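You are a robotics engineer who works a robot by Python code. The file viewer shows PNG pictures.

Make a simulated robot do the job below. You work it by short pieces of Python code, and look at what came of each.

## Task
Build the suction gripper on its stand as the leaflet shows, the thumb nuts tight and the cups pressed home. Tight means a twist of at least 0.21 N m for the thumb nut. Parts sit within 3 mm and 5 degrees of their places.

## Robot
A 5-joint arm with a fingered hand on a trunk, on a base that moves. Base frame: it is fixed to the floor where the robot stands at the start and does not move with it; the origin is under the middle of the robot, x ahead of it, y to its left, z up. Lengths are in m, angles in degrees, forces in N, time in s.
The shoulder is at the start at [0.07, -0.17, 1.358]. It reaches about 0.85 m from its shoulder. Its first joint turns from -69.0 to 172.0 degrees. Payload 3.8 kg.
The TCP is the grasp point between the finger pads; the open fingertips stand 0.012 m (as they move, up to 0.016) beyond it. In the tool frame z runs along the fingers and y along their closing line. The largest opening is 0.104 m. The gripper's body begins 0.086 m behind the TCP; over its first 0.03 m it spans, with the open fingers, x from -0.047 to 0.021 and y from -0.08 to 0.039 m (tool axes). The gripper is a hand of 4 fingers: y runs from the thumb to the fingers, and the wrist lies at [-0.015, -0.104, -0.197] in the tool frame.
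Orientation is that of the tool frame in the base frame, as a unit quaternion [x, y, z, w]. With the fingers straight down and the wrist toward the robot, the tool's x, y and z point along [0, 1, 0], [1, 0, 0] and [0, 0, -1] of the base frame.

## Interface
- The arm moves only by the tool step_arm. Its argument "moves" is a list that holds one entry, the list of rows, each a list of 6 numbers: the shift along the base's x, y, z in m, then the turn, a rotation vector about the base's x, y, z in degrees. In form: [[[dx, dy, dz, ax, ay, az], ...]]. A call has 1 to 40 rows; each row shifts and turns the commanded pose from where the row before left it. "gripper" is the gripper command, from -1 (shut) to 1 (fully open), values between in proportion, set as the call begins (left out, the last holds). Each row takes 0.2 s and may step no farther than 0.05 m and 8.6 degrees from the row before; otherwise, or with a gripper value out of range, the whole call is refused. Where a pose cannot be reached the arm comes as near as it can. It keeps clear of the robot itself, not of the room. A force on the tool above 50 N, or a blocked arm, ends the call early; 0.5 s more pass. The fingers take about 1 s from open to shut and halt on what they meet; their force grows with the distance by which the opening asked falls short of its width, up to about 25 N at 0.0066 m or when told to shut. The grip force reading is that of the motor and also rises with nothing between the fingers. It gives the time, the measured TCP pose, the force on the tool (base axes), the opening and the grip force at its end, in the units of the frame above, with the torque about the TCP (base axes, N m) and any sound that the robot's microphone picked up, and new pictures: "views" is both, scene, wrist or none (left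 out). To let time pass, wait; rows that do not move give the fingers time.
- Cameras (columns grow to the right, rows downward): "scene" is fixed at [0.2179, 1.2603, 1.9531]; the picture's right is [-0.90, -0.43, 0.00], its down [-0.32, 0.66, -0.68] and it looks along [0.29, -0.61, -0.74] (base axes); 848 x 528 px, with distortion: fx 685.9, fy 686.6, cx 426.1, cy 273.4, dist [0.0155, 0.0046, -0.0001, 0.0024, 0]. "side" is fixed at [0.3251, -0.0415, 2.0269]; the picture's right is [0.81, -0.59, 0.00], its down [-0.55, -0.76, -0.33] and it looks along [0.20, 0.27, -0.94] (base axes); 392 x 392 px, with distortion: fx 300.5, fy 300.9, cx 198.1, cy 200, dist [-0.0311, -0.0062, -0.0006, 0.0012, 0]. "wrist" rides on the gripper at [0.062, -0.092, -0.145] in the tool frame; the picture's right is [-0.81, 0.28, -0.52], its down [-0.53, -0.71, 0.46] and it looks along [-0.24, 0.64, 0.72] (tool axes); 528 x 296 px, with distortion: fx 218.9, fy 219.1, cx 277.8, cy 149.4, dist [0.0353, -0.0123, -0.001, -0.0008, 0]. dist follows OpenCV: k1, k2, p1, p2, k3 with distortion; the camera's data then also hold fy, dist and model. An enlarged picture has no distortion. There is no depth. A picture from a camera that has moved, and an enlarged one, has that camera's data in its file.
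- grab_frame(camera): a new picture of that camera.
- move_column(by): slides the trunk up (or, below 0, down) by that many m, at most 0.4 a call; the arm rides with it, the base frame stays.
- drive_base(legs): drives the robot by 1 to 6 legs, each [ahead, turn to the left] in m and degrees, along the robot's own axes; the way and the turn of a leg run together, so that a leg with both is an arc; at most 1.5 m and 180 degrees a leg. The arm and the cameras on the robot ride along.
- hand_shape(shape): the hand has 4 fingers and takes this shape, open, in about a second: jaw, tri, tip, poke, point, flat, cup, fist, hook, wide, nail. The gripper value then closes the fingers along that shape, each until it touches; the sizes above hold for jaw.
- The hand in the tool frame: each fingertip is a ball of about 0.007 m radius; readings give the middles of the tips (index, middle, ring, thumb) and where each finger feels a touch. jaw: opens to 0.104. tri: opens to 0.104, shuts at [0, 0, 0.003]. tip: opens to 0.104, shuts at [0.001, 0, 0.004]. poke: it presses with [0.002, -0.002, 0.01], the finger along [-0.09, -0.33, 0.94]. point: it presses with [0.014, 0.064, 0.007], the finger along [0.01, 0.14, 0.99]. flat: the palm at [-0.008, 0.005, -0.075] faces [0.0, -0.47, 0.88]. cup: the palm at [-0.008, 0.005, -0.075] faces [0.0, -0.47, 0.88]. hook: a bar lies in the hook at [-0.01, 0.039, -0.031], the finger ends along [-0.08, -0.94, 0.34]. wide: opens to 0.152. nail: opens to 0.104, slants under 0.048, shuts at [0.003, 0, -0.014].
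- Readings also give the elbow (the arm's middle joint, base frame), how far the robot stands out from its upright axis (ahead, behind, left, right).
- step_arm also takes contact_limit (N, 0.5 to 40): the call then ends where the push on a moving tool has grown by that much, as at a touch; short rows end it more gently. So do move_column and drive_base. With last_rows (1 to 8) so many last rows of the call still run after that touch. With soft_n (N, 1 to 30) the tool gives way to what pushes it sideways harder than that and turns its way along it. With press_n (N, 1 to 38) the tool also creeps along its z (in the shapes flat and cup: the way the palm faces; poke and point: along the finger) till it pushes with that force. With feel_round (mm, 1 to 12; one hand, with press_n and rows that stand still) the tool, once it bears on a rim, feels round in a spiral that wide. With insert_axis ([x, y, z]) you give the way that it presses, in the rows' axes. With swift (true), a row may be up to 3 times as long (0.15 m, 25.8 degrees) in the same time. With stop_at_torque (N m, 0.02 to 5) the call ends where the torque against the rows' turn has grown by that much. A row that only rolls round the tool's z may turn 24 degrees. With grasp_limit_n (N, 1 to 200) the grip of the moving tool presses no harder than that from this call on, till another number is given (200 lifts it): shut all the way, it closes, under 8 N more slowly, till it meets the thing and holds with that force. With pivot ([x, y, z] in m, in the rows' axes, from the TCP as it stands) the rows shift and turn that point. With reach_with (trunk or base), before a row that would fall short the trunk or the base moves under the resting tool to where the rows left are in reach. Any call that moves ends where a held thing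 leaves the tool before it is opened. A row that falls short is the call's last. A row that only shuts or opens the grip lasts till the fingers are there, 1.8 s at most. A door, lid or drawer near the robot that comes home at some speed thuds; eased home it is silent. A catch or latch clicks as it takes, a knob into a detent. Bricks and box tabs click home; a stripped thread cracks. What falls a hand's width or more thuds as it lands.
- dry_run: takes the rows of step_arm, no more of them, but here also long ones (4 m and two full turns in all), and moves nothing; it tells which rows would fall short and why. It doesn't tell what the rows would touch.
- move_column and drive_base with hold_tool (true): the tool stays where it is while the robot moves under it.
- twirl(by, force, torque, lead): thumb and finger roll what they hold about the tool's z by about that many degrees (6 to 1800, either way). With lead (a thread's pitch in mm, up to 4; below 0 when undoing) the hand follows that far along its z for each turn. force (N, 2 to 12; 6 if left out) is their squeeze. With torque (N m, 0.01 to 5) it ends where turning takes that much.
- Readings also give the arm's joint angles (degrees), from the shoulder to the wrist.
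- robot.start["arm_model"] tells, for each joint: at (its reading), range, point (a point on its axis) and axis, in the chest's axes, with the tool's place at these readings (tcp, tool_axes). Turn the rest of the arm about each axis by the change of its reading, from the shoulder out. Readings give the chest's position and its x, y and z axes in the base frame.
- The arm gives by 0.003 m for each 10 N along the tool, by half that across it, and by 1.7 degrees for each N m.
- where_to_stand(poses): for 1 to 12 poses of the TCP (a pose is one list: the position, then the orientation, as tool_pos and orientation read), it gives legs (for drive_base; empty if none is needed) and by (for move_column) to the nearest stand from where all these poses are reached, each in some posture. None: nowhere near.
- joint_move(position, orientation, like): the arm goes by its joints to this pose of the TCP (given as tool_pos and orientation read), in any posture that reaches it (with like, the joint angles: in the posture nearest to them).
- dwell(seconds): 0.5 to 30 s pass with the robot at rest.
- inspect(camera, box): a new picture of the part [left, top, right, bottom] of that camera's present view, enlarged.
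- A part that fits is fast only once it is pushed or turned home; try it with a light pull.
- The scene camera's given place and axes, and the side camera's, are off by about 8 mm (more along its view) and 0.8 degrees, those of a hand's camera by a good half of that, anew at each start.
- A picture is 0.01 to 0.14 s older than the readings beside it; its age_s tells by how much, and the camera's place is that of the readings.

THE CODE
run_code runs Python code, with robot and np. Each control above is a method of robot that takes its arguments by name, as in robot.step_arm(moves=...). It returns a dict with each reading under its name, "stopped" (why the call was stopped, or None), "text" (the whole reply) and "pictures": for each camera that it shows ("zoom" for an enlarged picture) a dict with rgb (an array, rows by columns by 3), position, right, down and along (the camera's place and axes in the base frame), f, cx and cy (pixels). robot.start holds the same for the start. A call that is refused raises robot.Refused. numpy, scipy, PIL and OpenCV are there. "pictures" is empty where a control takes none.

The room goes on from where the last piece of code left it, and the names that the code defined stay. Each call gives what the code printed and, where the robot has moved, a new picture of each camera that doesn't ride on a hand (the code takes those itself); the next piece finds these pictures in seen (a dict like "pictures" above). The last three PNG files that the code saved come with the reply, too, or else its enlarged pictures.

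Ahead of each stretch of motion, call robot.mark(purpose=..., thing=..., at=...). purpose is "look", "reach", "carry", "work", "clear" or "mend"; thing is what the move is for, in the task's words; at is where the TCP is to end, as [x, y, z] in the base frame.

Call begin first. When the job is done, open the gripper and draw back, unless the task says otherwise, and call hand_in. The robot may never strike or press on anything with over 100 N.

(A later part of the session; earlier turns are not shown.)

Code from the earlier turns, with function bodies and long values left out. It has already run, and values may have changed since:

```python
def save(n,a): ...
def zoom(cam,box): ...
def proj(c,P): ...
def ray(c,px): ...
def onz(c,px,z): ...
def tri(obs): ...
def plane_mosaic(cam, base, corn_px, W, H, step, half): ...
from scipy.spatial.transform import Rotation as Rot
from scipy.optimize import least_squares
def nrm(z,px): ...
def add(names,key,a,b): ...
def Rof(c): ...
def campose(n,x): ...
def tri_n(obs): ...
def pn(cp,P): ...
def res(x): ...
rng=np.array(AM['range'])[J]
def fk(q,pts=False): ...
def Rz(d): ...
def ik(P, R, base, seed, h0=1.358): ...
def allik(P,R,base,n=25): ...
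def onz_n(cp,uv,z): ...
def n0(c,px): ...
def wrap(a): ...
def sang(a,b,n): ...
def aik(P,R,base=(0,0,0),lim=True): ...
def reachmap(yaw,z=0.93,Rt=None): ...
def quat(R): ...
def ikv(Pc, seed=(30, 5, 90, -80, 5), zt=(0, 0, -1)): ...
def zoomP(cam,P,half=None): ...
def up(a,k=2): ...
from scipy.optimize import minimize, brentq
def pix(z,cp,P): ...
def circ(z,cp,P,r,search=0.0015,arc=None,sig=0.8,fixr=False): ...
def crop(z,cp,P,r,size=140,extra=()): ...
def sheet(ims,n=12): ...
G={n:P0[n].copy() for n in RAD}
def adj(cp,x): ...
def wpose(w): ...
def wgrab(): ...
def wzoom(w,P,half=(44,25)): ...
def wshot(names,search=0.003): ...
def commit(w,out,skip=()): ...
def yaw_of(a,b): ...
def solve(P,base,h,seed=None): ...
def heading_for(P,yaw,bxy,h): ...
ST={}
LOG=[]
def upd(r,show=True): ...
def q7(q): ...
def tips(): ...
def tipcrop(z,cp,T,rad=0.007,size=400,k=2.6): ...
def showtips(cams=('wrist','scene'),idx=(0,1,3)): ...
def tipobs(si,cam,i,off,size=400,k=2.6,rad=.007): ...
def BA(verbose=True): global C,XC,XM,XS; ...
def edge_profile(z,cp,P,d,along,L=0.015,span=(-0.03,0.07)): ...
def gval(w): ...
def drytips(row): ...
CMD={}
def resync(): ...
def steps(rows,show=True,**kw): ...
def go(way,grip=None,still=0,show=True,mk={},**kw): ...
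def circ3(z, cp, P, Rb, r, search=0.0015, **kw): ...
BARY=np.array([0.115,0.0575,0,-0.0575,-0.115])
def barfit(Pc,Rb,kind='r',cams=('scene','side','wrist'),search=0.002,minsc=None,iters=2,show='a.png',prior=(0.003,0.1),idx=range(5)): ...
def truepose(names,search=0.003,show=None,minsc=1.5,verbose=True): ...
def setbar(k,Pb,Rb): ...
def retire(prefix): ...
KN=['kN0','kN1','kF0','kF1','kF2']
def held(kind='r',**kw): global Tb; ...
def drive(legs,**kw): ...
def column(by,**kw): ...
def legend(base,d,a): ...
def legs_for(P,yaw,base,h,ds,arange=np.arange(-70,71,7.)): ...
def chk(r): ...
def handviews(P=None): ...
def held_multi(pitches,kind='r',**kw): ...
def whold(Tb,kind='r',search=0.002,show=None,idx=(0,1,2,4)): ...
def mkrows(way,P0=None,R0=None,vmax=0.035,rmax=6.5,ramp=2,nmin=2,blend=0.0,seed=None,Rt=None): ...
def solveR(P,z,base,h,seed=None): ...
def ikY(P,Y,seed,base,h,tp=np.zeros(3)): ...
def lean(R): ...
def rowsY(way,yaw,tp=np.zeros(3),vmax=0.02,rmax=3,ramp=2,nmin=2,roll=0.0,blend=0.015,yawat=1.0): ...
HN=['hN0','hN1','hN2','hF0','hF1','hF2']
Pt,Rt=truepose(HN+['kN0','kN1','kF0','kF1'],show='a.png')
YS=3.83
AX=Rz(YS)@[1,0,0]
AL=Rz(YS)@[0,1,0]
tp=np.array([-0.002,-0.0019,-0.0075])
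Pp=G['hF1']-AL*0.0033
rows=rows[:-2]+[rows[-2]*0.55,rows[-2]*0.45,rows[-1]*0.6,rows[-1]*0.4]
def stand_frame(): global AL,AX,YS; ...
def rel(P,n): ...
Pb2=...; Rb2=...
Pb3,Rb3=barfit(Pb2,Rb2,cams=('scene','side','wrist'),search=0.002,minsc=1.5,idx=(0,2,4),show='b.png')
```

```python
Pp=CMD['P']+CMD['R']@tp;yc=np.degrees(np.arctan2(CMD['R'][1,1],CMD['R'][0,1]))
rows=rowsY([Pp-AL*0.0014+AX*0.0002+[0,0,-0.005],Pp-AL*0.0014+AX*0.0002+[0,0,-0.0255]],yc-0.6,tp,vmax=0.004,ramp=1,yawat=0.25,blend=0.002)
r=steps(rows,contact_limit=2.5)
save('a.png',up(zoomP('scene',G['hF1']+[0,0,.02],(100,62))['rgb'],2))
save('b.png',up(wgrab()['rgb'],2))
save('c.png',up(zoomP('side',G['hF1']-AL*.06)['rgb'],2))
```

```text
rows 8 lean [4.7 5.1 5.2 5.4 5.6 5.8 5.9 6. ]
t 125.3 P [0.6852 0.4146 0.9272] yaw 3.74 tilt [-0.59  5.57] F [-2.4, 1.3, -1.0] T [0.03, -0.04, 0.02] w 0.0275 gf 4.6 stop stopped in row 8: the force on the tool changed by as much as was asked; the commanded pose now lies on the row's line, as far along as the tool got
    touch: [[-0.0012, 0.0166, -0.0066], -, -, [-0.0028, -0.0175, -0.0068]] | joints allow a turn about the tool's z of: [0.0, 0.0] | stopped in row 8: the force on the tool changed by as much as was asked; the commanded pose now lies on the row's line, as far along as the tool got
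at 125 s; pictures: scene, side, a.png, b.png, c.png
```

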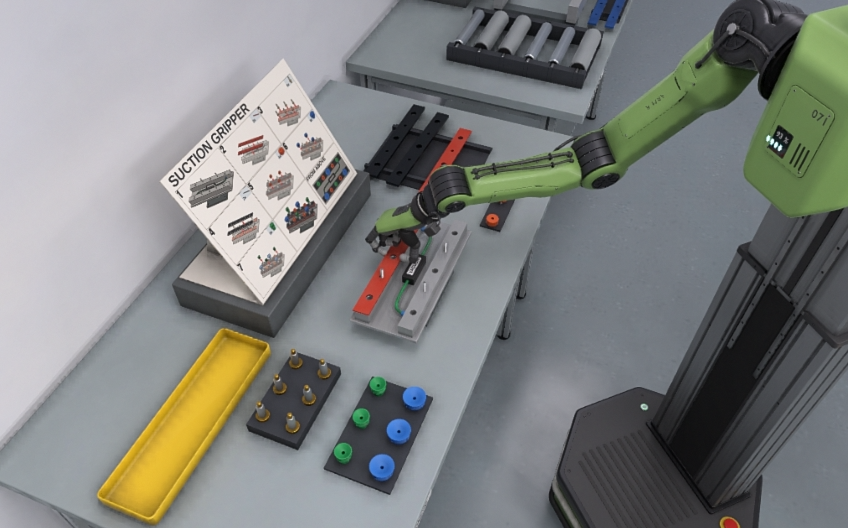

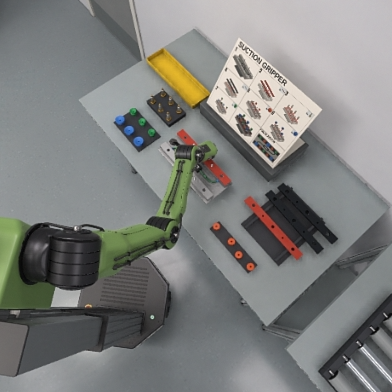

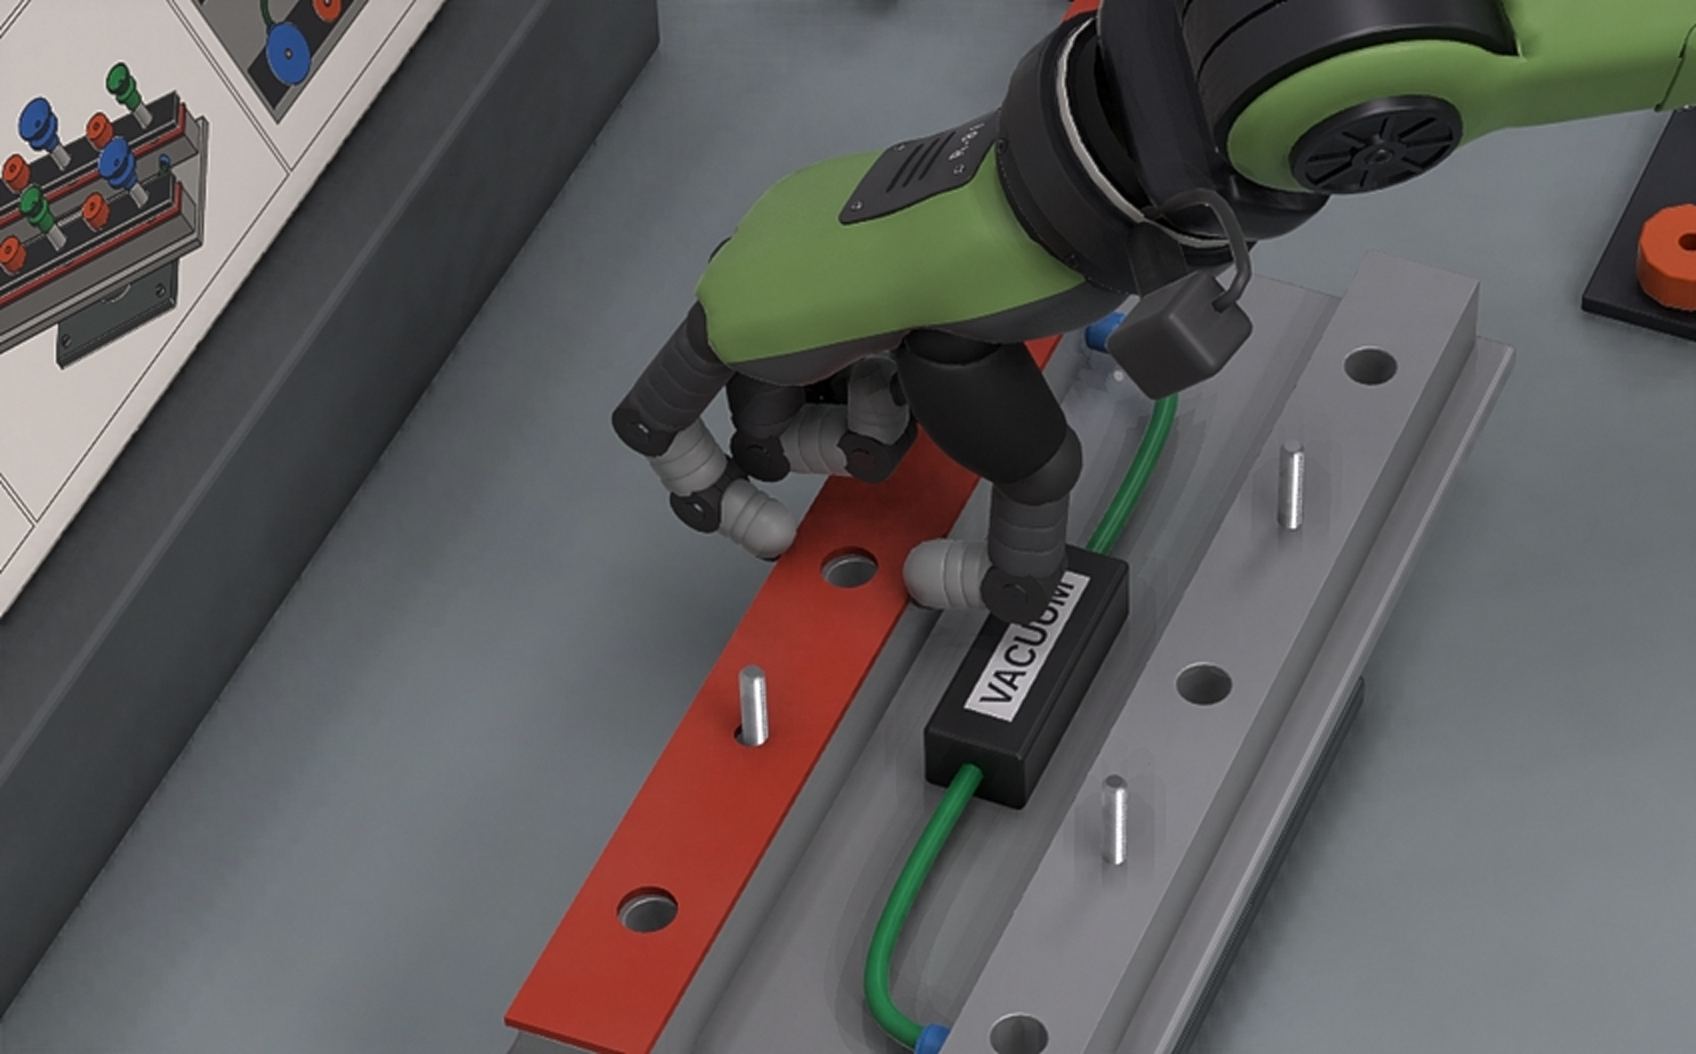

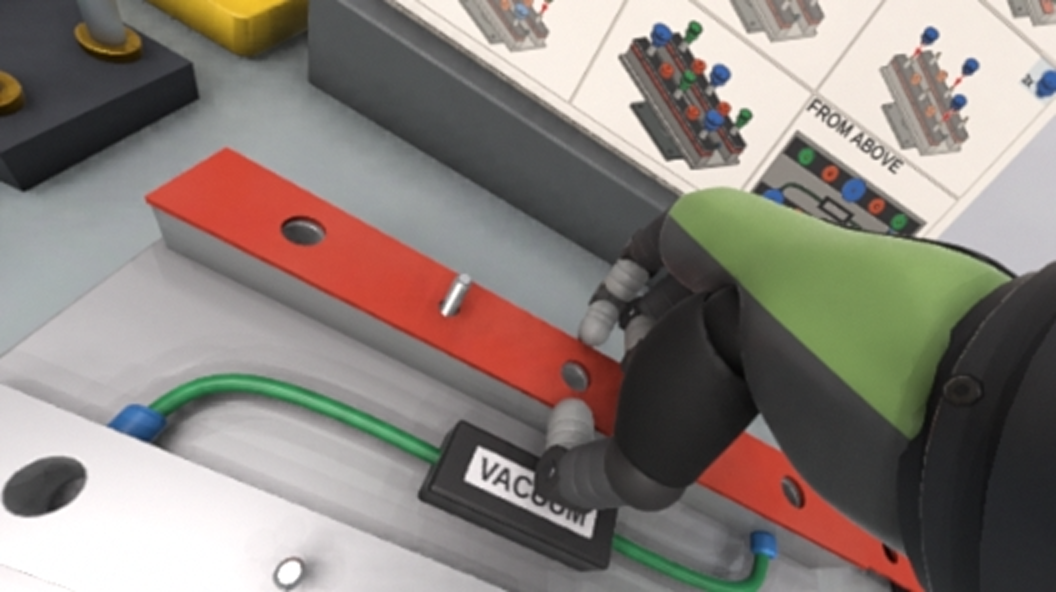

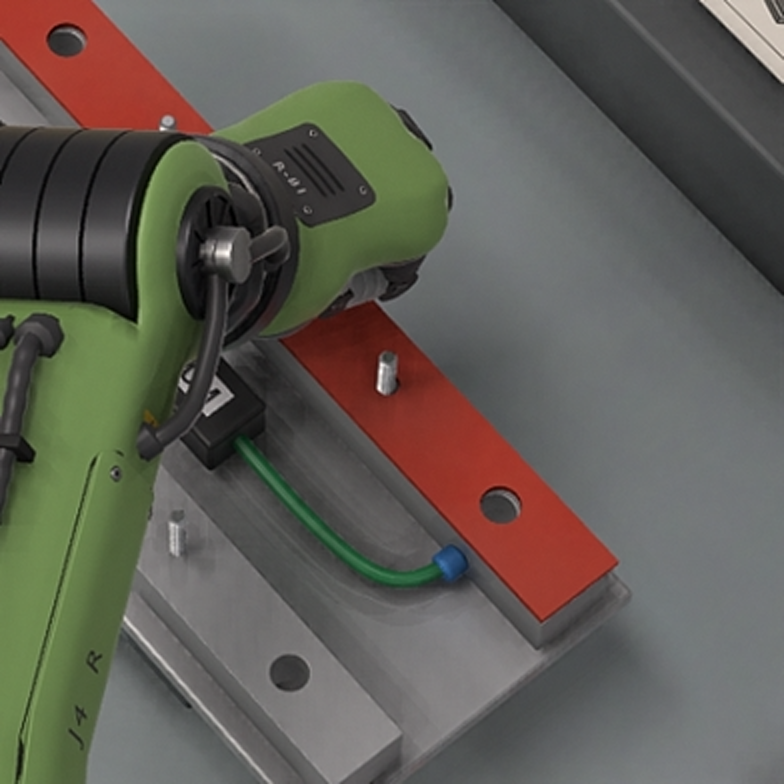

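```python
Pb3,Rb3=barfit(G['hF1']+[0.001,0,0.003],Rz(YS),cams=('scene','side'),search=0.0015,minsc=1.3,idx=(0,2,4),prior=(0.002,0.01))
for i in range(5):print(i,rel(Pb3+Rb3@[0,BARY[i],0]-AL*BARY[i],'hF1'))
print(CMD['P'],ST['P'])
```

```text
bar [0.6838 0.4161 0.937 ] yaw 3.86 pitch(+y end up) -0.10 n 4 res [-0.  -0.4 -1.  -0.1 -0.2  0.6 -0.5  0. ]
0 [ 1.3 -0.1  4. ]
1 [ 1.4 -0.1  4.1]
2 [ 1.4 -0.1  4.2]
3 [ 1.5 -0.1  4.3]
4 [ 1.5 -0.1  4.4]
[0.6843 0.414  0.9268] [0.6852 0.4146 0.9272]
at 125 s; pictures: a.png
```

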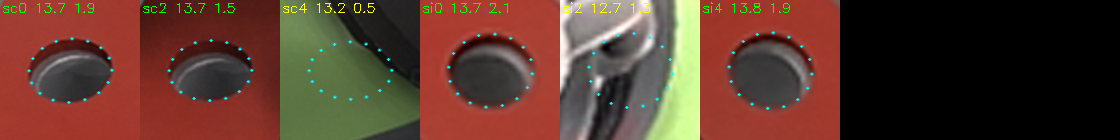

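```python
Pp=CMD['P']+CMD['R']@tp;yc=np.degrees(np.arctan2(CMD['R'][1,1],CMD['R'][0,1]))
rows=rowsY([Pp-AX*0.0017],yc,tp,vmax=0.004,ramp=1,nmin=1)
r=steps(rows)
Pb3,Rb3=barfit(G['hF1']+[0.0,0,0.004],Rz(YS),cams=('scene','side'),search=0.0015,minsc=1.3,idx=(0,2,4),prior=(0.002,0.01))
for i in (0,2,4):print(i,rel(Pb3+Rb3@[0,BARY[i],0]-AL*BARY[i],'hF1'))
print(CMD['P'],ST['P'])
```

```text
rows 1 lean [5.9]
t 125.9 P [0.6835 0.4135 0.9273] yaw 3.33 tilt [-0.35  6.31] F [0.6, 0.3, 1.2] T [0.01, -0.03, 0.02] w 0.0278 gf 5.2 stop None
    touch: [[-0.0017, 0.0169, -0.0069], -, -, [-0.0024, -0.0171, -0.0072]] | joints allow a turn about the tool's z of: [0.0, 0.0]
bar [0.6829 0.4158 0.9365] yaw 3.05 pitch(+y end up) 0.04 n 4 res [ 0.1 -0.6 -1.1  0.1 -0.   0.7 -0.6 -0.1]
0 [ 2.1 -0.4  3.8]
2 [ 0.6 -0.3  3.7]
4 [-1.  -0.3  3.6]
[0.6826 0.414  0.9268] [0.6835 0.4135 0.9273]
at 126 s; pictures: scene, side, a.png
```

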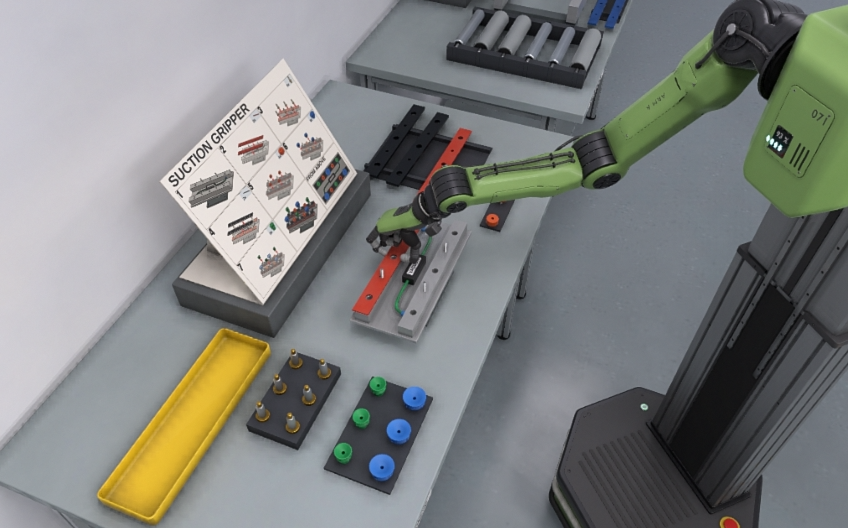

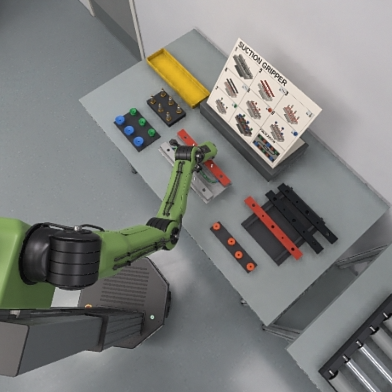

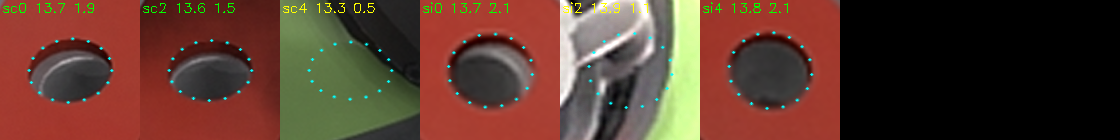

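```python
for l in LOG[-3:]:print(l['joint angles'],l['chest position'])
def fkw(q):
    p,R=fk(q);B=Rz(ST['base'][2]);return B@p+[ST['base'][0],ST['base'][1],ST['h']],B@R
def nudgeY(dP,dyaw=0.,tp=np.zeros(3),n=1,droll=0.):
    """relative rows from the measured joints: tool point tp shifts by dP, the pinch line turns by dyaw"""
    q=ST['q'];Pp,Rp=fkw(q);P0=Pp+Rp@tp;Y0=Rp[:,1];rows=[];q0_=q.copy()
    for u in (np.arange(n)+1)/n:
        Y=Rz(dyaw*u)@Y0+[0,0,np.radians(droll)*u];Y/=np.linalg.norm(Y)
        q,Pt,R,m=ikY(P0+np.array(dP)*u,Y,q,ST['base'],ST['h'],tp);assert m>0.5
        rows.append(np.r_[Pt-Pp,np.degrees(Rot.from_matrix(R@Rp.T).as_rotvec())]);Pp=Pt;Rp=R
    print('    dq',(q-q0_).round(2));return rows
def resync(R=None):
    ds=np.arange(0,0.001,0.00025).tolist()
    a=np.mean([drytips([d,d,d,0,0,0])-d for d in ds],0)
    b=np.mean([drytips([d,d,d,0,0,180])-d for d in ds[::2]],0);c=np.mean([drytips([d,d,d,180,0,0])-d for d in ds[::2]],0)
    CMD['P']=np.r_[((a+b)/2).mean(0)[:2],((a+c)/2).mean(0)[2]];CMD['R']=ST['R'].copy() if R is None else R
HIST=[]
def steps(rows,show=True,**kw):
    qb=ST['q'].copy()
    r=upd(robot.step_arm(moves=[[list(map(float,k)) for k in rows]],**kw),show)
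    Ps=[CMD['P']];Rs=[CMD['R']]
    for k in rows: Ps.append(Ps[-1]+k[:3]);Rs.append(Rot.from_rotvec(np.radians(k[3:])).as_matrix()@Rs[-1])
    if r['stopped'] and "row's line" in r['stopped']:
        resync();i=int(np.argmin([np.linalg.norm(p-CMD['P']) for p in Ps]));CMD['R']=Rs[i]
    elif r['stopped'] or 'short' in r['text']: resync()
    elif any(k in kw for k in('press_n','soft_n','feel_round')): resync(Rs[-1])
    else: CMD['P']=Ps[-1];CMD['R']=Rs[-1]
    HIST.append((qb,ST['q'].copy(),CMD['P'].copy(),CMD['R'].copy(),ST['P'].copy(),ST['R'].copy(),ST['base'],ST['h']))
    return r
q_=ST['q'].copy()
r=steps(nudgeY(-AX*0.0004+AL*0.0002,0.7,tp));print(ST['q']-q_)
Pb3,Rb3=barfit(G['hF1']+[0.0,0,0.004],Rz(YS),cams=('scene','side'),search=0.002,minsc=1.3,idx=(0,2,4),prior=(0.002,0.02))
for i in (0,2,4):print(i,rel(Pb3+Rb3@[0,BARY[i],0]-AL*BARY[i],'hF1'))
```

```text
[20.6, 22.0, 0.0, 76.0, 0.0, -66.6, 42.8] [0.0064, 0.2396, 1.4241]
[20.2, 21.5, 0.0, 71.2, 0.0, -60.8, 44.0] [0.0061, 0.2396, 1.4241]
[19.6, 21.6, 0.0, 71.8, 0.0, -60.4, 44.9] [0.0063, 0.2395, 1.4241]
    dq [ 0.07 -0.06 -0.01 -0.1  -0.9 ]
t 127.2 P [0.6829 0.4138 0.9259] yaw 4.20 tilt [-0.05  5.83] F [0.7, 0.0, 1.1] T [-0.04, -0.03, -0.05] w 0.0278 gf 4.7 stop None
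    touch: [[-0.0022, 0.0165, -0.0073], -, -, [-0.002, -0.0168, -0.0073]] | joints allow a turn about the tool's z of: [0.0, 0.0]
[-0.2 -0.1  0.3  0.1 -1. ]
bar [0.6818 0.4162 0.9365] yaw 3.49 pitch(+y end up) 0.11 n 4 res [-0.4 -0.8 -1.  -0.  -0.5  1.6 -0.5 -0. ]
0 [0.2 0.2 4. ]
2 [-0.5  0.2  3.7]
4 [-1.1  0.2  3.5]
at 127 s; pictures: scene, side, a.png
```

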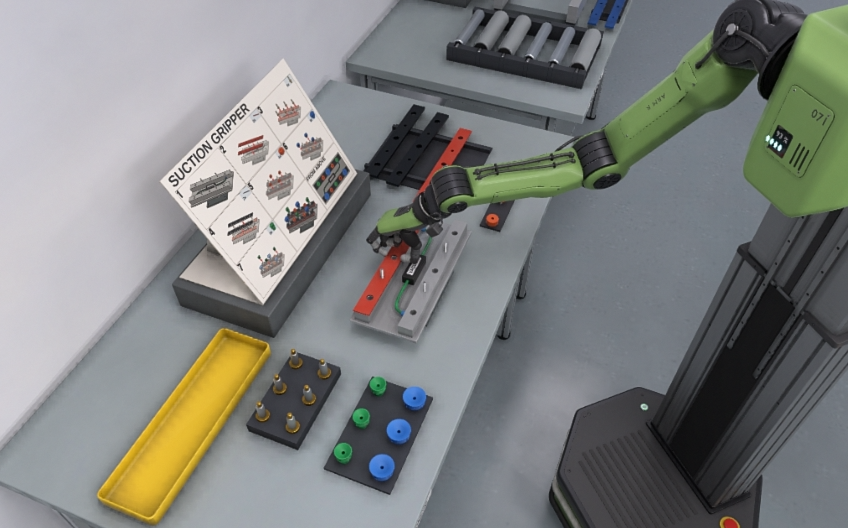

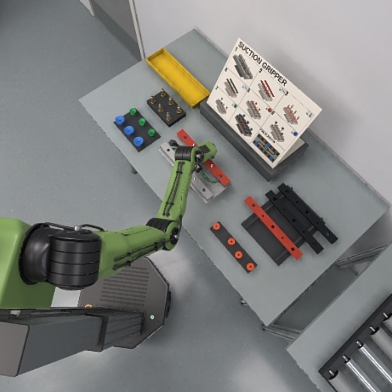

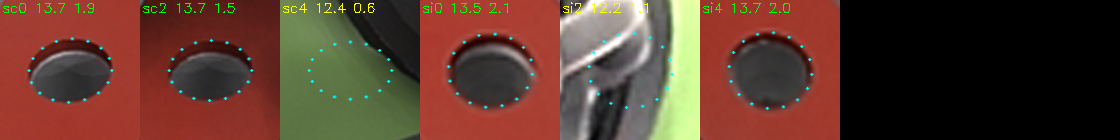

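```python
robot.mark(purpose='clear',thing='red gasket on the far rail',at=(CMD['P']+[0,-0.03,0.07]).tolist())
chk(steps([[0]*6],gripper=gval(0.045)))
chk(go([CMD['P']+[0,0,0.035],CMD['P']+[0.0,-0.02,0.075]],mk=dict(vmax=.025,blend=.02)))
Pb3,Rb3=barfit(G['hF1']+[0.0,0,0.003],Rz(YS),cams=('scene','side'),search=0.0015,minsc=1.3,idx=(0,2,4),prior=(0.002,0.01))
for i in (0,2,4):print(i,rel(Pb3+Rb3@[0,BARY[i],0]-AL*BARY[i],'hF1'))
setbar('R',Pb3,Rb3)
Pf,Rf=barfit(G['rF2'],Rz(2.55),search=0.002,cams=('scene','side'),show=None,prior=(0.002,0.01))
print(ST['base'])
Pk=Pf+[0,0,-0.0095]
o=legs_for(Pk,2.58+0.3,ST['base'],1.35,[0,-0.05,-0.1,-0.15,-0.2,-0.3],np.arange(-84,10,7.))
```

```text
t 128.7 P [0.683  0.4143 0.9269] yaw 4.22 tilt [-0.37  5.65] F [-0.2, -0.7, 0.3] T [-0.02, -0.02, 0.05] w 0.0454 gf 0.0 stop None
    mean force: [0.21, 0.01, 0.08] | joints allow a turn about the tool's z of: [0.0, 0.0]
t 130.3 P [0.6847 0.3947 1.0017] yaw 3.40 tilt [0.06 0.57] F [-0.7, 0.3, -0.1] T [-0.01, -0.01, -0.01] w 0.0454 gf 0.1 stop None
    joints allow a turn about the tool's z of: [0.0, 0.0]
    aim [0.6822 0.3941 1.0018] yaw 3.68 err [ 2.5  0.6 -0.1] rows 5 margin 37
bar [0.6817 0.4165 0.9357] yaw 4.13 pitch(+y end up) 0.06 n 4 res [-0.1 -0.6 -0.   0.4  0.3  4.3 -0.5 -2.7]
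0 [-1.3  0.5  3. ]
2 [-0.6  0.5  2.9]
4 [-0.   0.5  2.8]
bar [0.746  0.0264 0.8685] yaw 2.66 pitch(+y end up) 0.21 n 5 res [ 0.1  0.7 -0.6 -1.7  0.6  0.1  0.1 -0.1 -0.2  0.3]
(np.float64(0.0066), np.float64(0.2398), np.float64(47.72361307143743))
at 130 s; pictures: scene, side, a.png
```

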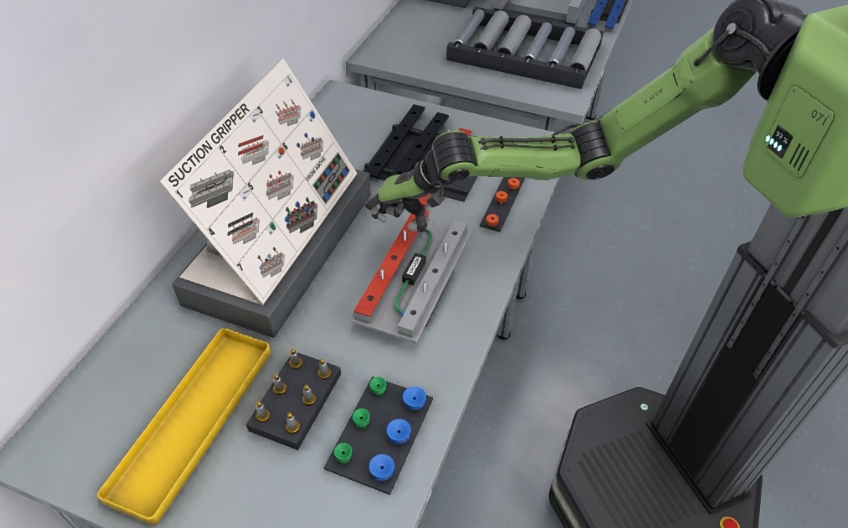

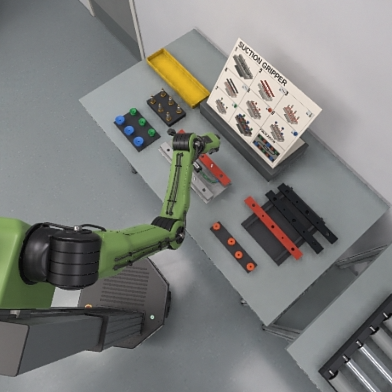

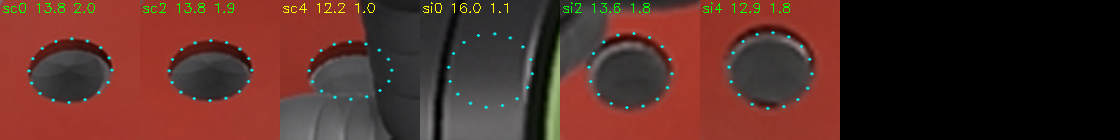

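```python
def straight_for(P,yaw,base,h,turns,dr):
    out=[]
    for a in turns:
        b0=(base[0],base[1],base[2]+a);prev=None
        for d in dr:
            q,y,m,Pc=solve(P,legend(b0,d,0),h)
            if m<=0:prev=None;continue
            if prev is not None and (prev[1]-yaw)*(y-yaw)<=0 and abs(prev[1]-y)<40:
                t=brentq(lambda t:solve(P,legend(b0,t,0),h,q)[1]-yaw,prev[0],d,xtol=1e-4);b=legend(b0,t,0);q,y2,m,Pc=solve(P,b,h,q)
                print('turn %.1f d %.3f'%(a,t),np.round(b,3),'rel',Pc.round(3),'m %.0f'%m,'dyaw/dh %.3f'%((solve(P,b,h+.01,q)[1]-y2)/10),'q',q.round(0));out.append((a,t,b))
            prev=(d,y)
    return out
Pk=np.array([0.7457,0.0264,0.8605])
for h in (1.33,1.28):
    o=straight_for(Pk,2.9,ST['base'],h,[44,47,50,53],np.arange(-0.5,-0.95,-0.04))
    if o:
        legs_for(G['hN1']+[0,0,-0.005],4.1,o[len(o)//2][2],h+0.04,[0.35,0.42,0.49],np.arange(-35,15,7.))
```

```text
turn 53.0 d -0.785 [  0.153  -0.531 100.724] rel [ 0.437 -0.686 -0.47 ] m 30 dyaw/dh 0.227 q [ 33.  44.  32. -63.  74.]
d 0.35 turn 3.0 base [  0.078  -0.189 103.749] rel [ 0.46  -0.642 -0.442] margin 37 dyaw/dh 0.171 elbow [ 0.22 -0.4   1.16]
turn 47.0 d -0.729 [ 0.067 -0.486 94.724] rel [ 0.455 -0.719 -0.42 ] m 22 dyaw/dh 0.210 q [ 44.  47.  24. -58.  61.]
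turn 50.0 d -0.769 [ 0.11  -0.522 97.724] rel [ 0.458 -0.704 -0.42 ] m 29 dyaw/dh 0.165 q [ 40.  46.  31. -65.  66.]
turn 53.0 d -0.807 [  0.157  -0.553 100.724] rel [ 0.46  -0.686 -0.42 ] m 36 dyaw/dh 0.148 q [ 36.  45.  38. -71.  71.]
d 0.35 turn 2.0 base [ 0.057 -0.176 99.682] rel [ 0.488 -0.627 -0.392] margin 30 dyaw/dh 0.104 elbow [ 0.23 -0.4   1.12]
at 130 s; pictures: none, as the robot has not moved
```

```python
def drive(legs,**kw):
    b0=ST['base'];R0=CMD['R']
    r=upd(robot.drive_base(legs=[[float(a),float(b)] for a,b in legs],**kw));resync();print('    base',np.round(ST['base'],4),ST['h'],'cmd-read',((CMD['P']-ST['P'])*1e3).round(1));return r
robot.mark(purpose='reach',thing='second red gasket',at=Pk.tolist())
chk(drive([[0,50],[-0.769,0]]))
for h in (1.26,1.28,1.30,1.32):print(h,solve(Pk,ST['base'],h)[1:3])
```

```text
t 136.8 P [0.4196 0.1095 1.0029] yaw 54.25 tilt [-0.15  0.29] F [-0.1, 0.7, -0.3] T [-0.02, -0.01, 0.01] w 0.0454 gf 0.0 stop None
    base [ 0.1082 -0.5122 98.1982] 1.4249 cmd-read [-0.  -0.   0.1]
1.26 (np.float64(-4.890005176743642), np.float64(33.502225885362854))
1.28 (np.float64(-2.0629458069826967), np.float64(30.257152743767023))
1.3 (np.float64(1.4143191701635374), np.float64(26.251649757154677))
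1.32 (np.float64(5.782099173030957), np.float64(20.780837935432434))
at 137 s; pictures: scene, side
```

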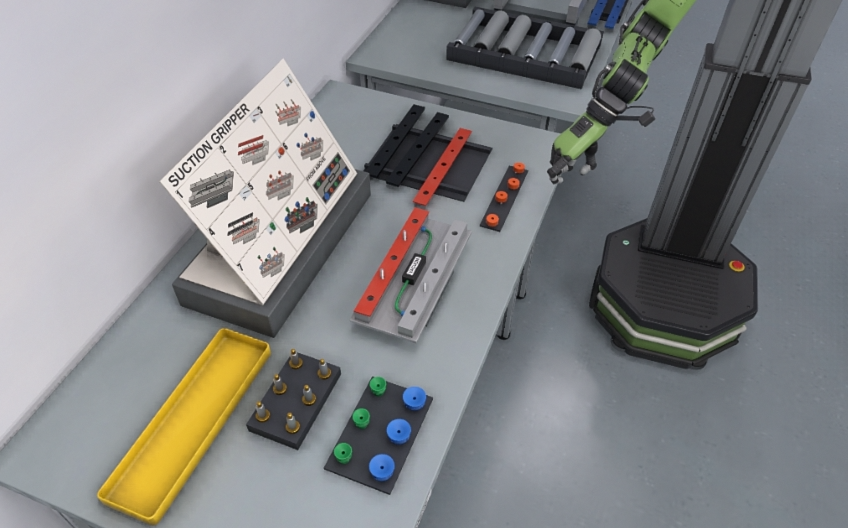

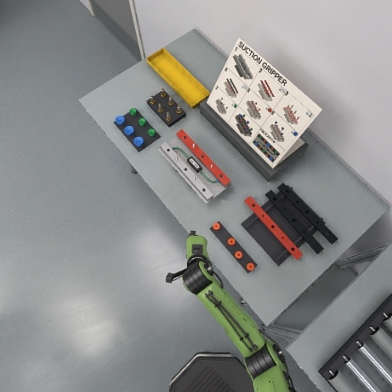

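```python
setbar('rF',Pf,Rf)
for i in range(5):G['rF%d'%i][2]=0.8699
Pk=G['rF2']+Rz(2.6)@[0.001,0.004,0];Pk[2]=0.8699-0.0095
def h_for(P,yaw,lo=1.2,hi=1.45):
    q=solve(P,ST['base'],ST['h']+P[2]-ST['P'][2])[0]
    hs=np.arange(lo,hi,0.02);v=[solve(P,ST['base'],h,q) for h in hs]
    for a,b,ha in zip(v[:-1],v[1:],hs):
        if a[2]>0 and b[2]>0 and (a[1]-yaw)*(b[1]-yaw)<=0: return brentq(lambda h:solve(P,ST['base'],h,a[0])[1]-yaw,ha,ha+0.02,xtol=1e-5)
hk=h_for(Pk,2.9);print(hk)
chk(go([Pk+[0,0,ST['h']-hk]],grip=0.043));print(ST['base'])
hk=h_for(Pk,2.9);print(hk)
chk(column(Pk[2]+0.022-CMD['P'][2]))
Pt,Rt=truepose(['rF0','rF1','rF2','rF4']+KN,show='a.png')
print('gasket in tool',((G['rF2']-Pt)@Rt*1e3).round(1),'yaw',np.degrees(np.arctan2(Rt[1,1],Rt[0,1])))
```

```text
1.2969155823188945
t 139.7 P [0.747  0.0306 0.989 ] yaw 2.59 tilt [-0.    0.16] F [-0.2, -0.4, 0.5] T [0.04, 0.0, 0.01] w 0.0428 gf 0.0 stop None
    joints allow a turn about the tool's z of: [0.0, 0.0]
    aim [0.7468 0.0305 0.9884] yaw 2.90 err [0.2 0.1 0.6] rows 13 margin 25
(np.float64(0.1093), np.float64(-0.5124), np.float64(98.17548000565056))
1.2975353706017279
t 141.5 P [0.7475 0.0311 0.8835] yaw 2.59 tilt [0.08 0.24] F [-0.2, 0.2, 0.1] T [0.0, 0.0, 0.01] w 0.0428 gf 0.0 stop None
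    h 1.3178 cmd-read [-0.3 -0.5 -0.3]
true [0.7477 0.0319 0.8829] d(mm) [ 0.2  0.8 -0.6] drot [-0.07  0.09 -0.05] n 8 rms 0.6 true-cmd [ 0.5  1.3 -0.3]
gasket in tool [-5.4 -2.  13. ] yaw 2.538933827544686
at 142 s; pictures: scene, side, a.png
```

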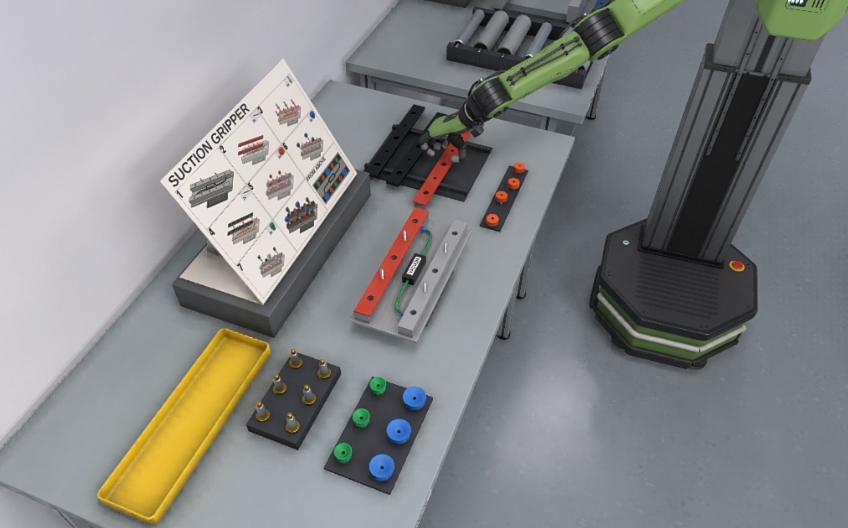

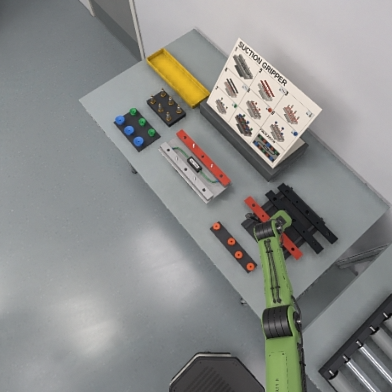

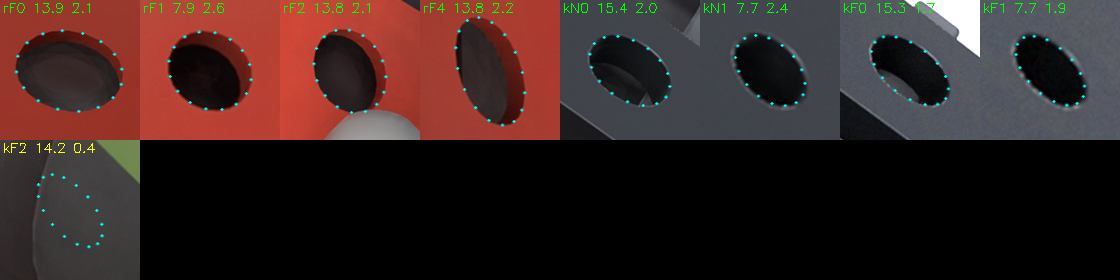

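```python
chk(steps(nudgeY(-AL*0.002-AX*0.0008,0.2)))
Pt,Rt=truepose(['rF0','rF1','rF2','rF4']+KN)
g=(G['rF2']-Pt)@Rt;print(g*1e3)
chk(column(-(g[2]+0.0098)))
Pt,Rt=truepose(['rF0','rF1','rF2','rF4']+KN,show='a.png')
print('gasket in tool',((G['rF2']-Pt)@Rt*1e3).round(1),'yaw',np.degrees(np.arctan2(Rt[1,1],Rt[0,1])))
save('c.png',handviews(ST['P']+[0,0,.008]))
```

```text
dq [-0.38  0.02  0.64 -0.77 -0.36]
t 142.2 P [0.7454 0.0286 0.8826] yaw 2.59 tilt [ 0.09 -0.57] F [-0.3, -0.1, -0.1] T [0.0, -0.02, 0.0] w 0.0428 gf 0.2 stop None
    joints allow a turn about the tool's z of: [0.0, 0.0]
true [0.7458 0.0291 0.8821] d(mm) [ 0.4  0.5 -0.5] drot [-0.02  0.16 -0.11] n 8 rms 0.6 true-cmd [-0.7  0.5 -1. ]
[-2.5188  0.0612 12.2701]
t 143.1 P [0.7466 0.0287 0.8617] yaw 2.59 tilt [ 0.17 -0.48] F [0.5, -0.1, -0.3] T [-0.01, 0.01, 0.01] w 0.0428 gf 0.1 stop None
    h 1.2952 cmd-read [-0.3 -0.2 -0.8]
true [0.7471 0.0293 0.8616] d(mm) [ 0.5  0.6 -0.1] drot [-0.12  0.08 -0.05] n 8 rms 0.6 true-cmd [0.8 0.8 0.7]
gasket in tool [-2.9 -1.2 -8.3] yaw 2.5432731429373976
at 143 s; pictures: scene, side, a.png, c.png
```

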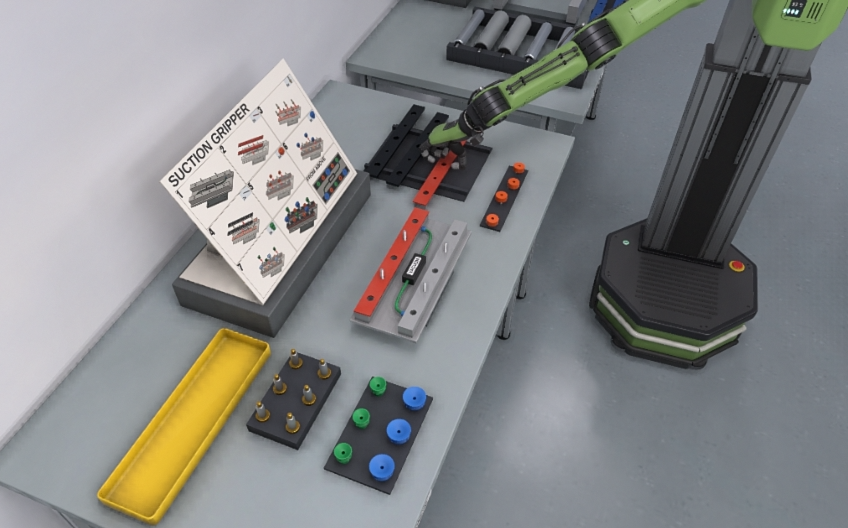

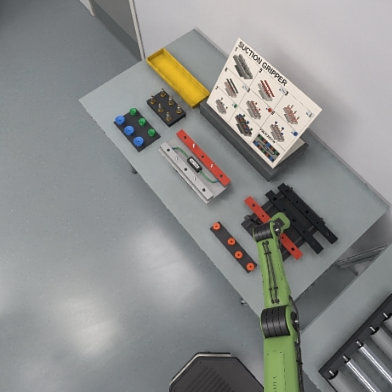

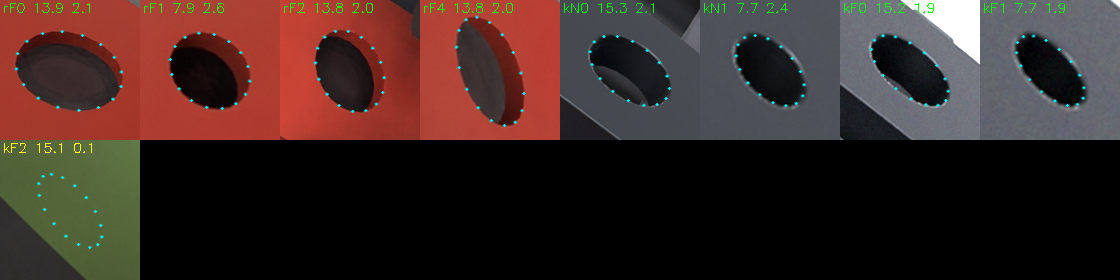

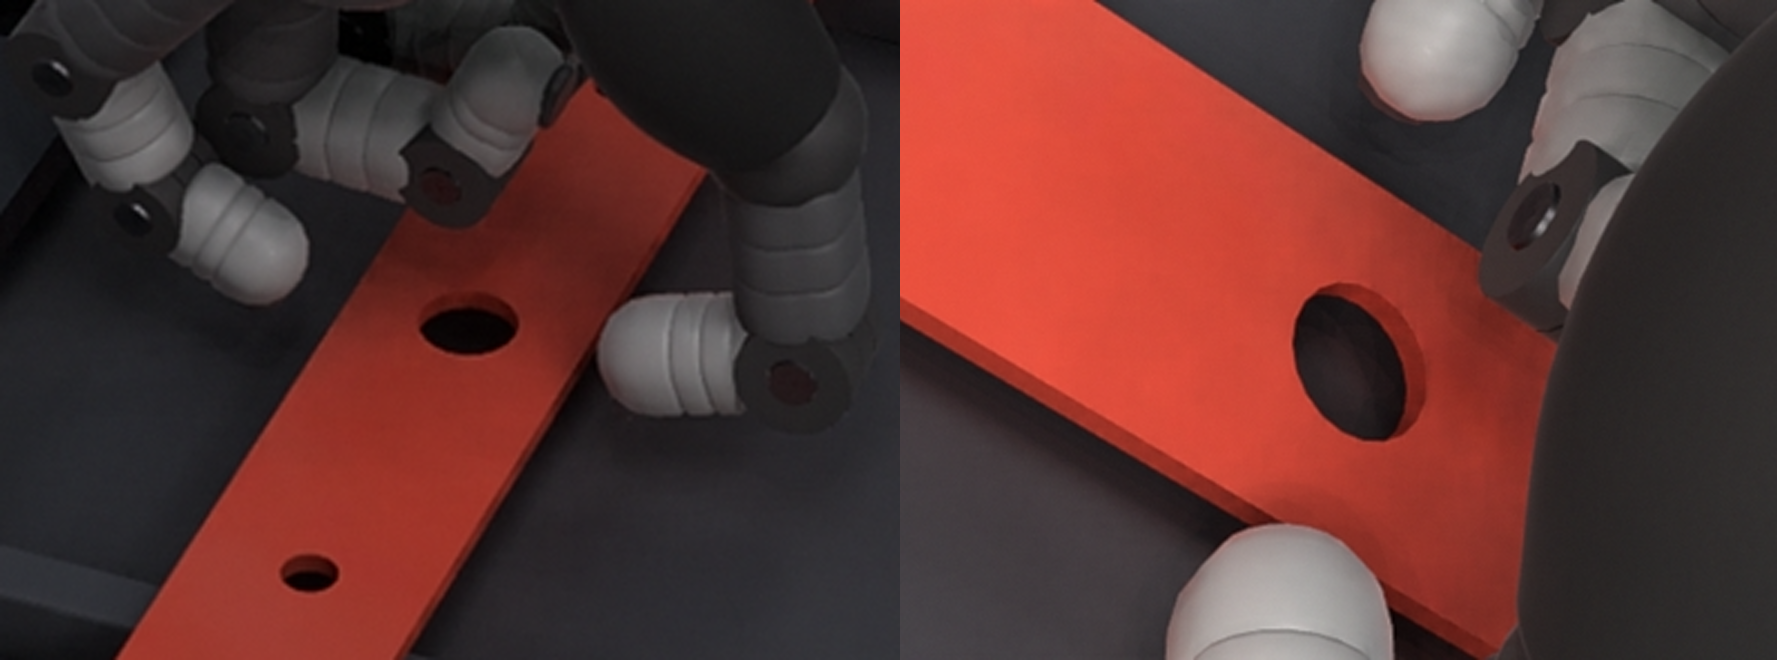

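```python
chk(steps(nudgeY([-0.0005,-0.0003,-0.0016],0.1)))
Pt,Rt=truepose(['rF0','rF1','rF2','rF4']+KN)
g=(G['rF2']-Pt)@Rt;print('gasket in tool',(g*1e3).round(1))
if -0.0108<g[2]<-0.009:
    r=steps([[0]*6]*5,gripper=-1,grasp_limit_n=5);print(ST['fingertips'])
    Tb=whold((g,Rt.T@Rf),show='a.png')
save('c.png',handviews(ST['P']+[0,0,.008]))
```

```text
dq [-0.14 -0.08 -0.06  0.19  0.03]
t 143.7 P [0.7451 0.0288 0.8596] yaw 2.59 tilt [ 0.09 -0.57] F [-1.5, -0.5, 0.1] T [0.01, 0.03, -0.02] w 0.0428 gf 0.0 stop None
    joints allow a turn about the tool's z of: [0.0, 0.0]
true [0.7465 0.0295 0.8606] d(mm) [1.4 0.7 1. ] drot [-0.03  0.09 -0.04] n 8 rms 0.7 true-cmd [0.7 1.3 1.3]
gasket in tool [-3.1 -0.7 -9.3]
t 145.7 P [0.7449 0.0289 0.8596] yaw 2.76 tilt [ 0.17 -0.48] F [-1.2, 0.3, 1.6] T [0.01, 0.0, 0.03] w 0.0279 gf 4.9 stop None
    mean force: [-0.54, -0.15, 1.02] | touch: [[-0.001, 0.0156, -0.0077], -, -, [-0.0018, -0.0179, -0.0068]] | joints allow a turn about the tool's z of: [0.0, 0.0]
[[0.0029, 0.0206, -0.014], [-0.0088, -0.0028, -0.0552], [-0.0249, -0.0062, -0.0641], [0.0009, -0.0238, -0.014]]
bar [0.7441 0.0249 0.87  ] yaw 3.24 pitch(+y end up) 0.08 n 4 res [ 0.  -0.  -0.   0.1  0.  -0.1 -0.   0. ]
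   in hand [ -4.   -1.  -10.3] pitch 0.57 yaw 0.49
at 146 s; pictures: scene, side, a.png, c.png
```

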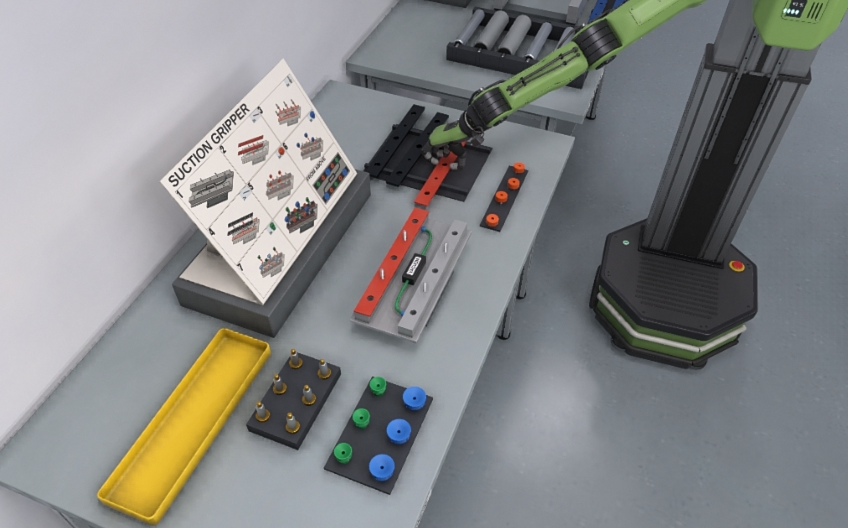

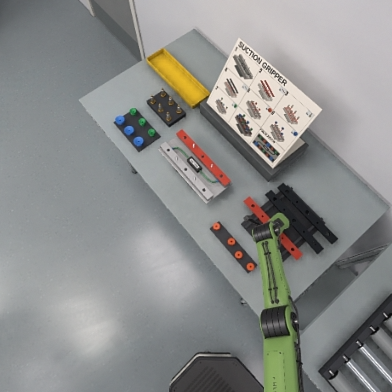

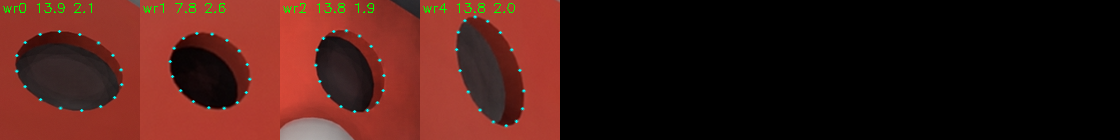

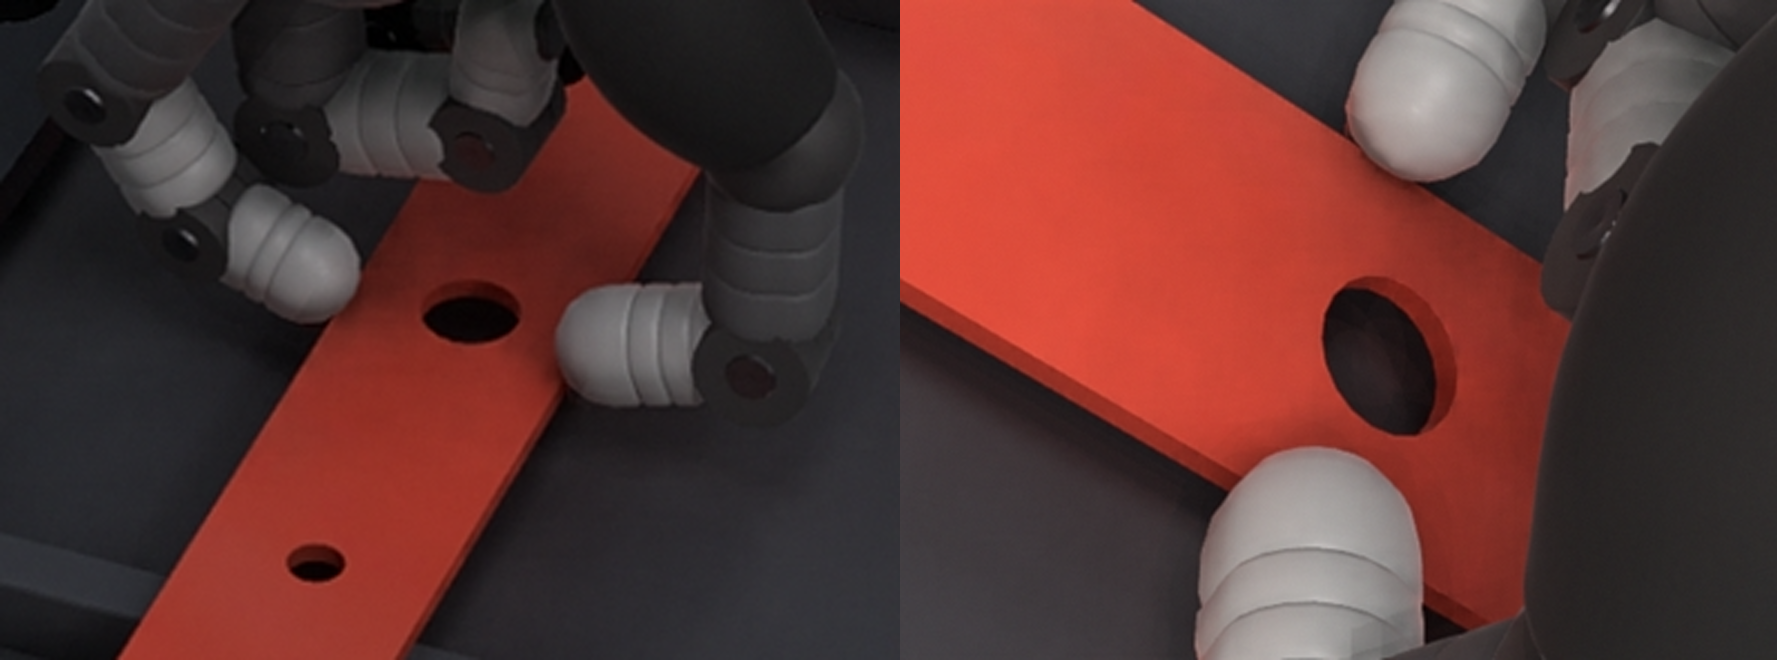

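```python
Pp=G['hN1']+AL*0.003+[0,0,0.01]
for h in (1.297,1.36,1.435):
    print(h);o=legs_for(Pp,YS-0.4,ST['base'],h,[0.30,0.34,0.38,0.42],np.arange(-28,22,7.))
```

```text
1.297
d 0.30 turn 7.5 base [  0.047  -0.219 105.657] rel [ 0.461 -0.696 -0.354] margin 34 dyaw/dh 0.071 elbow [ 0.24 -0.42  1.14]
d 0.34 turn 1.1 base [ 0.057 -0.176 99.266] rel [ 0.496 -0.623 -0.354] margin 25 dyaw/dh 0.065 elbow [ 0.23 -0.4   1.11]
d 0.38 turn -3.4 base [ 0.066 -0.135 94.737] rel [ 0.503 -0.57  -0.354] margin 19 dyaw/dh 0.072 elbow [ 0.22 -0.39  1.09]
d 0.42 turn -7.2 base [ 0.075 -0.094 91.028] rel [ 0.498 -0.526 -0.354] margin 14 dyaw/dh 0.084 elbow [ 0.2  -0.38  1.07]
1.36
d 0.34 turn 3.2 base [  0.051  -0.177 101.349] rel [ 0.472 -0.647 -0.417] margin 36 dyaw/dh 0.135 elbow [ 0.22 -0.4   1.16]
d 0.38 turn -1.7 base [ 0.061 -0.136 96.477] rel [ 0.485 -0.59  -0.417] margin 29 dyaw/dh 0.138 elbow [ 0.21 -0.39  1.14]
1.435
d 0.38 turn 2.2 base [  0.048  -0.137 100.428] rel [ 0.443 -0.635 -0.492] margin 45 dyaw/dh 0.241 elbow [ 0.2  -0.39  1.21]
d 0.42 turn -2.1 base [ 0.057 -0.096 96.071] rel [ 0.449 -0.586 -0.492] margin 38 dyaw/dh 0.250 elbow [ 0.18 -0.38  1.19]
at 146 s; pictures: none, as the robot has not moved
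```

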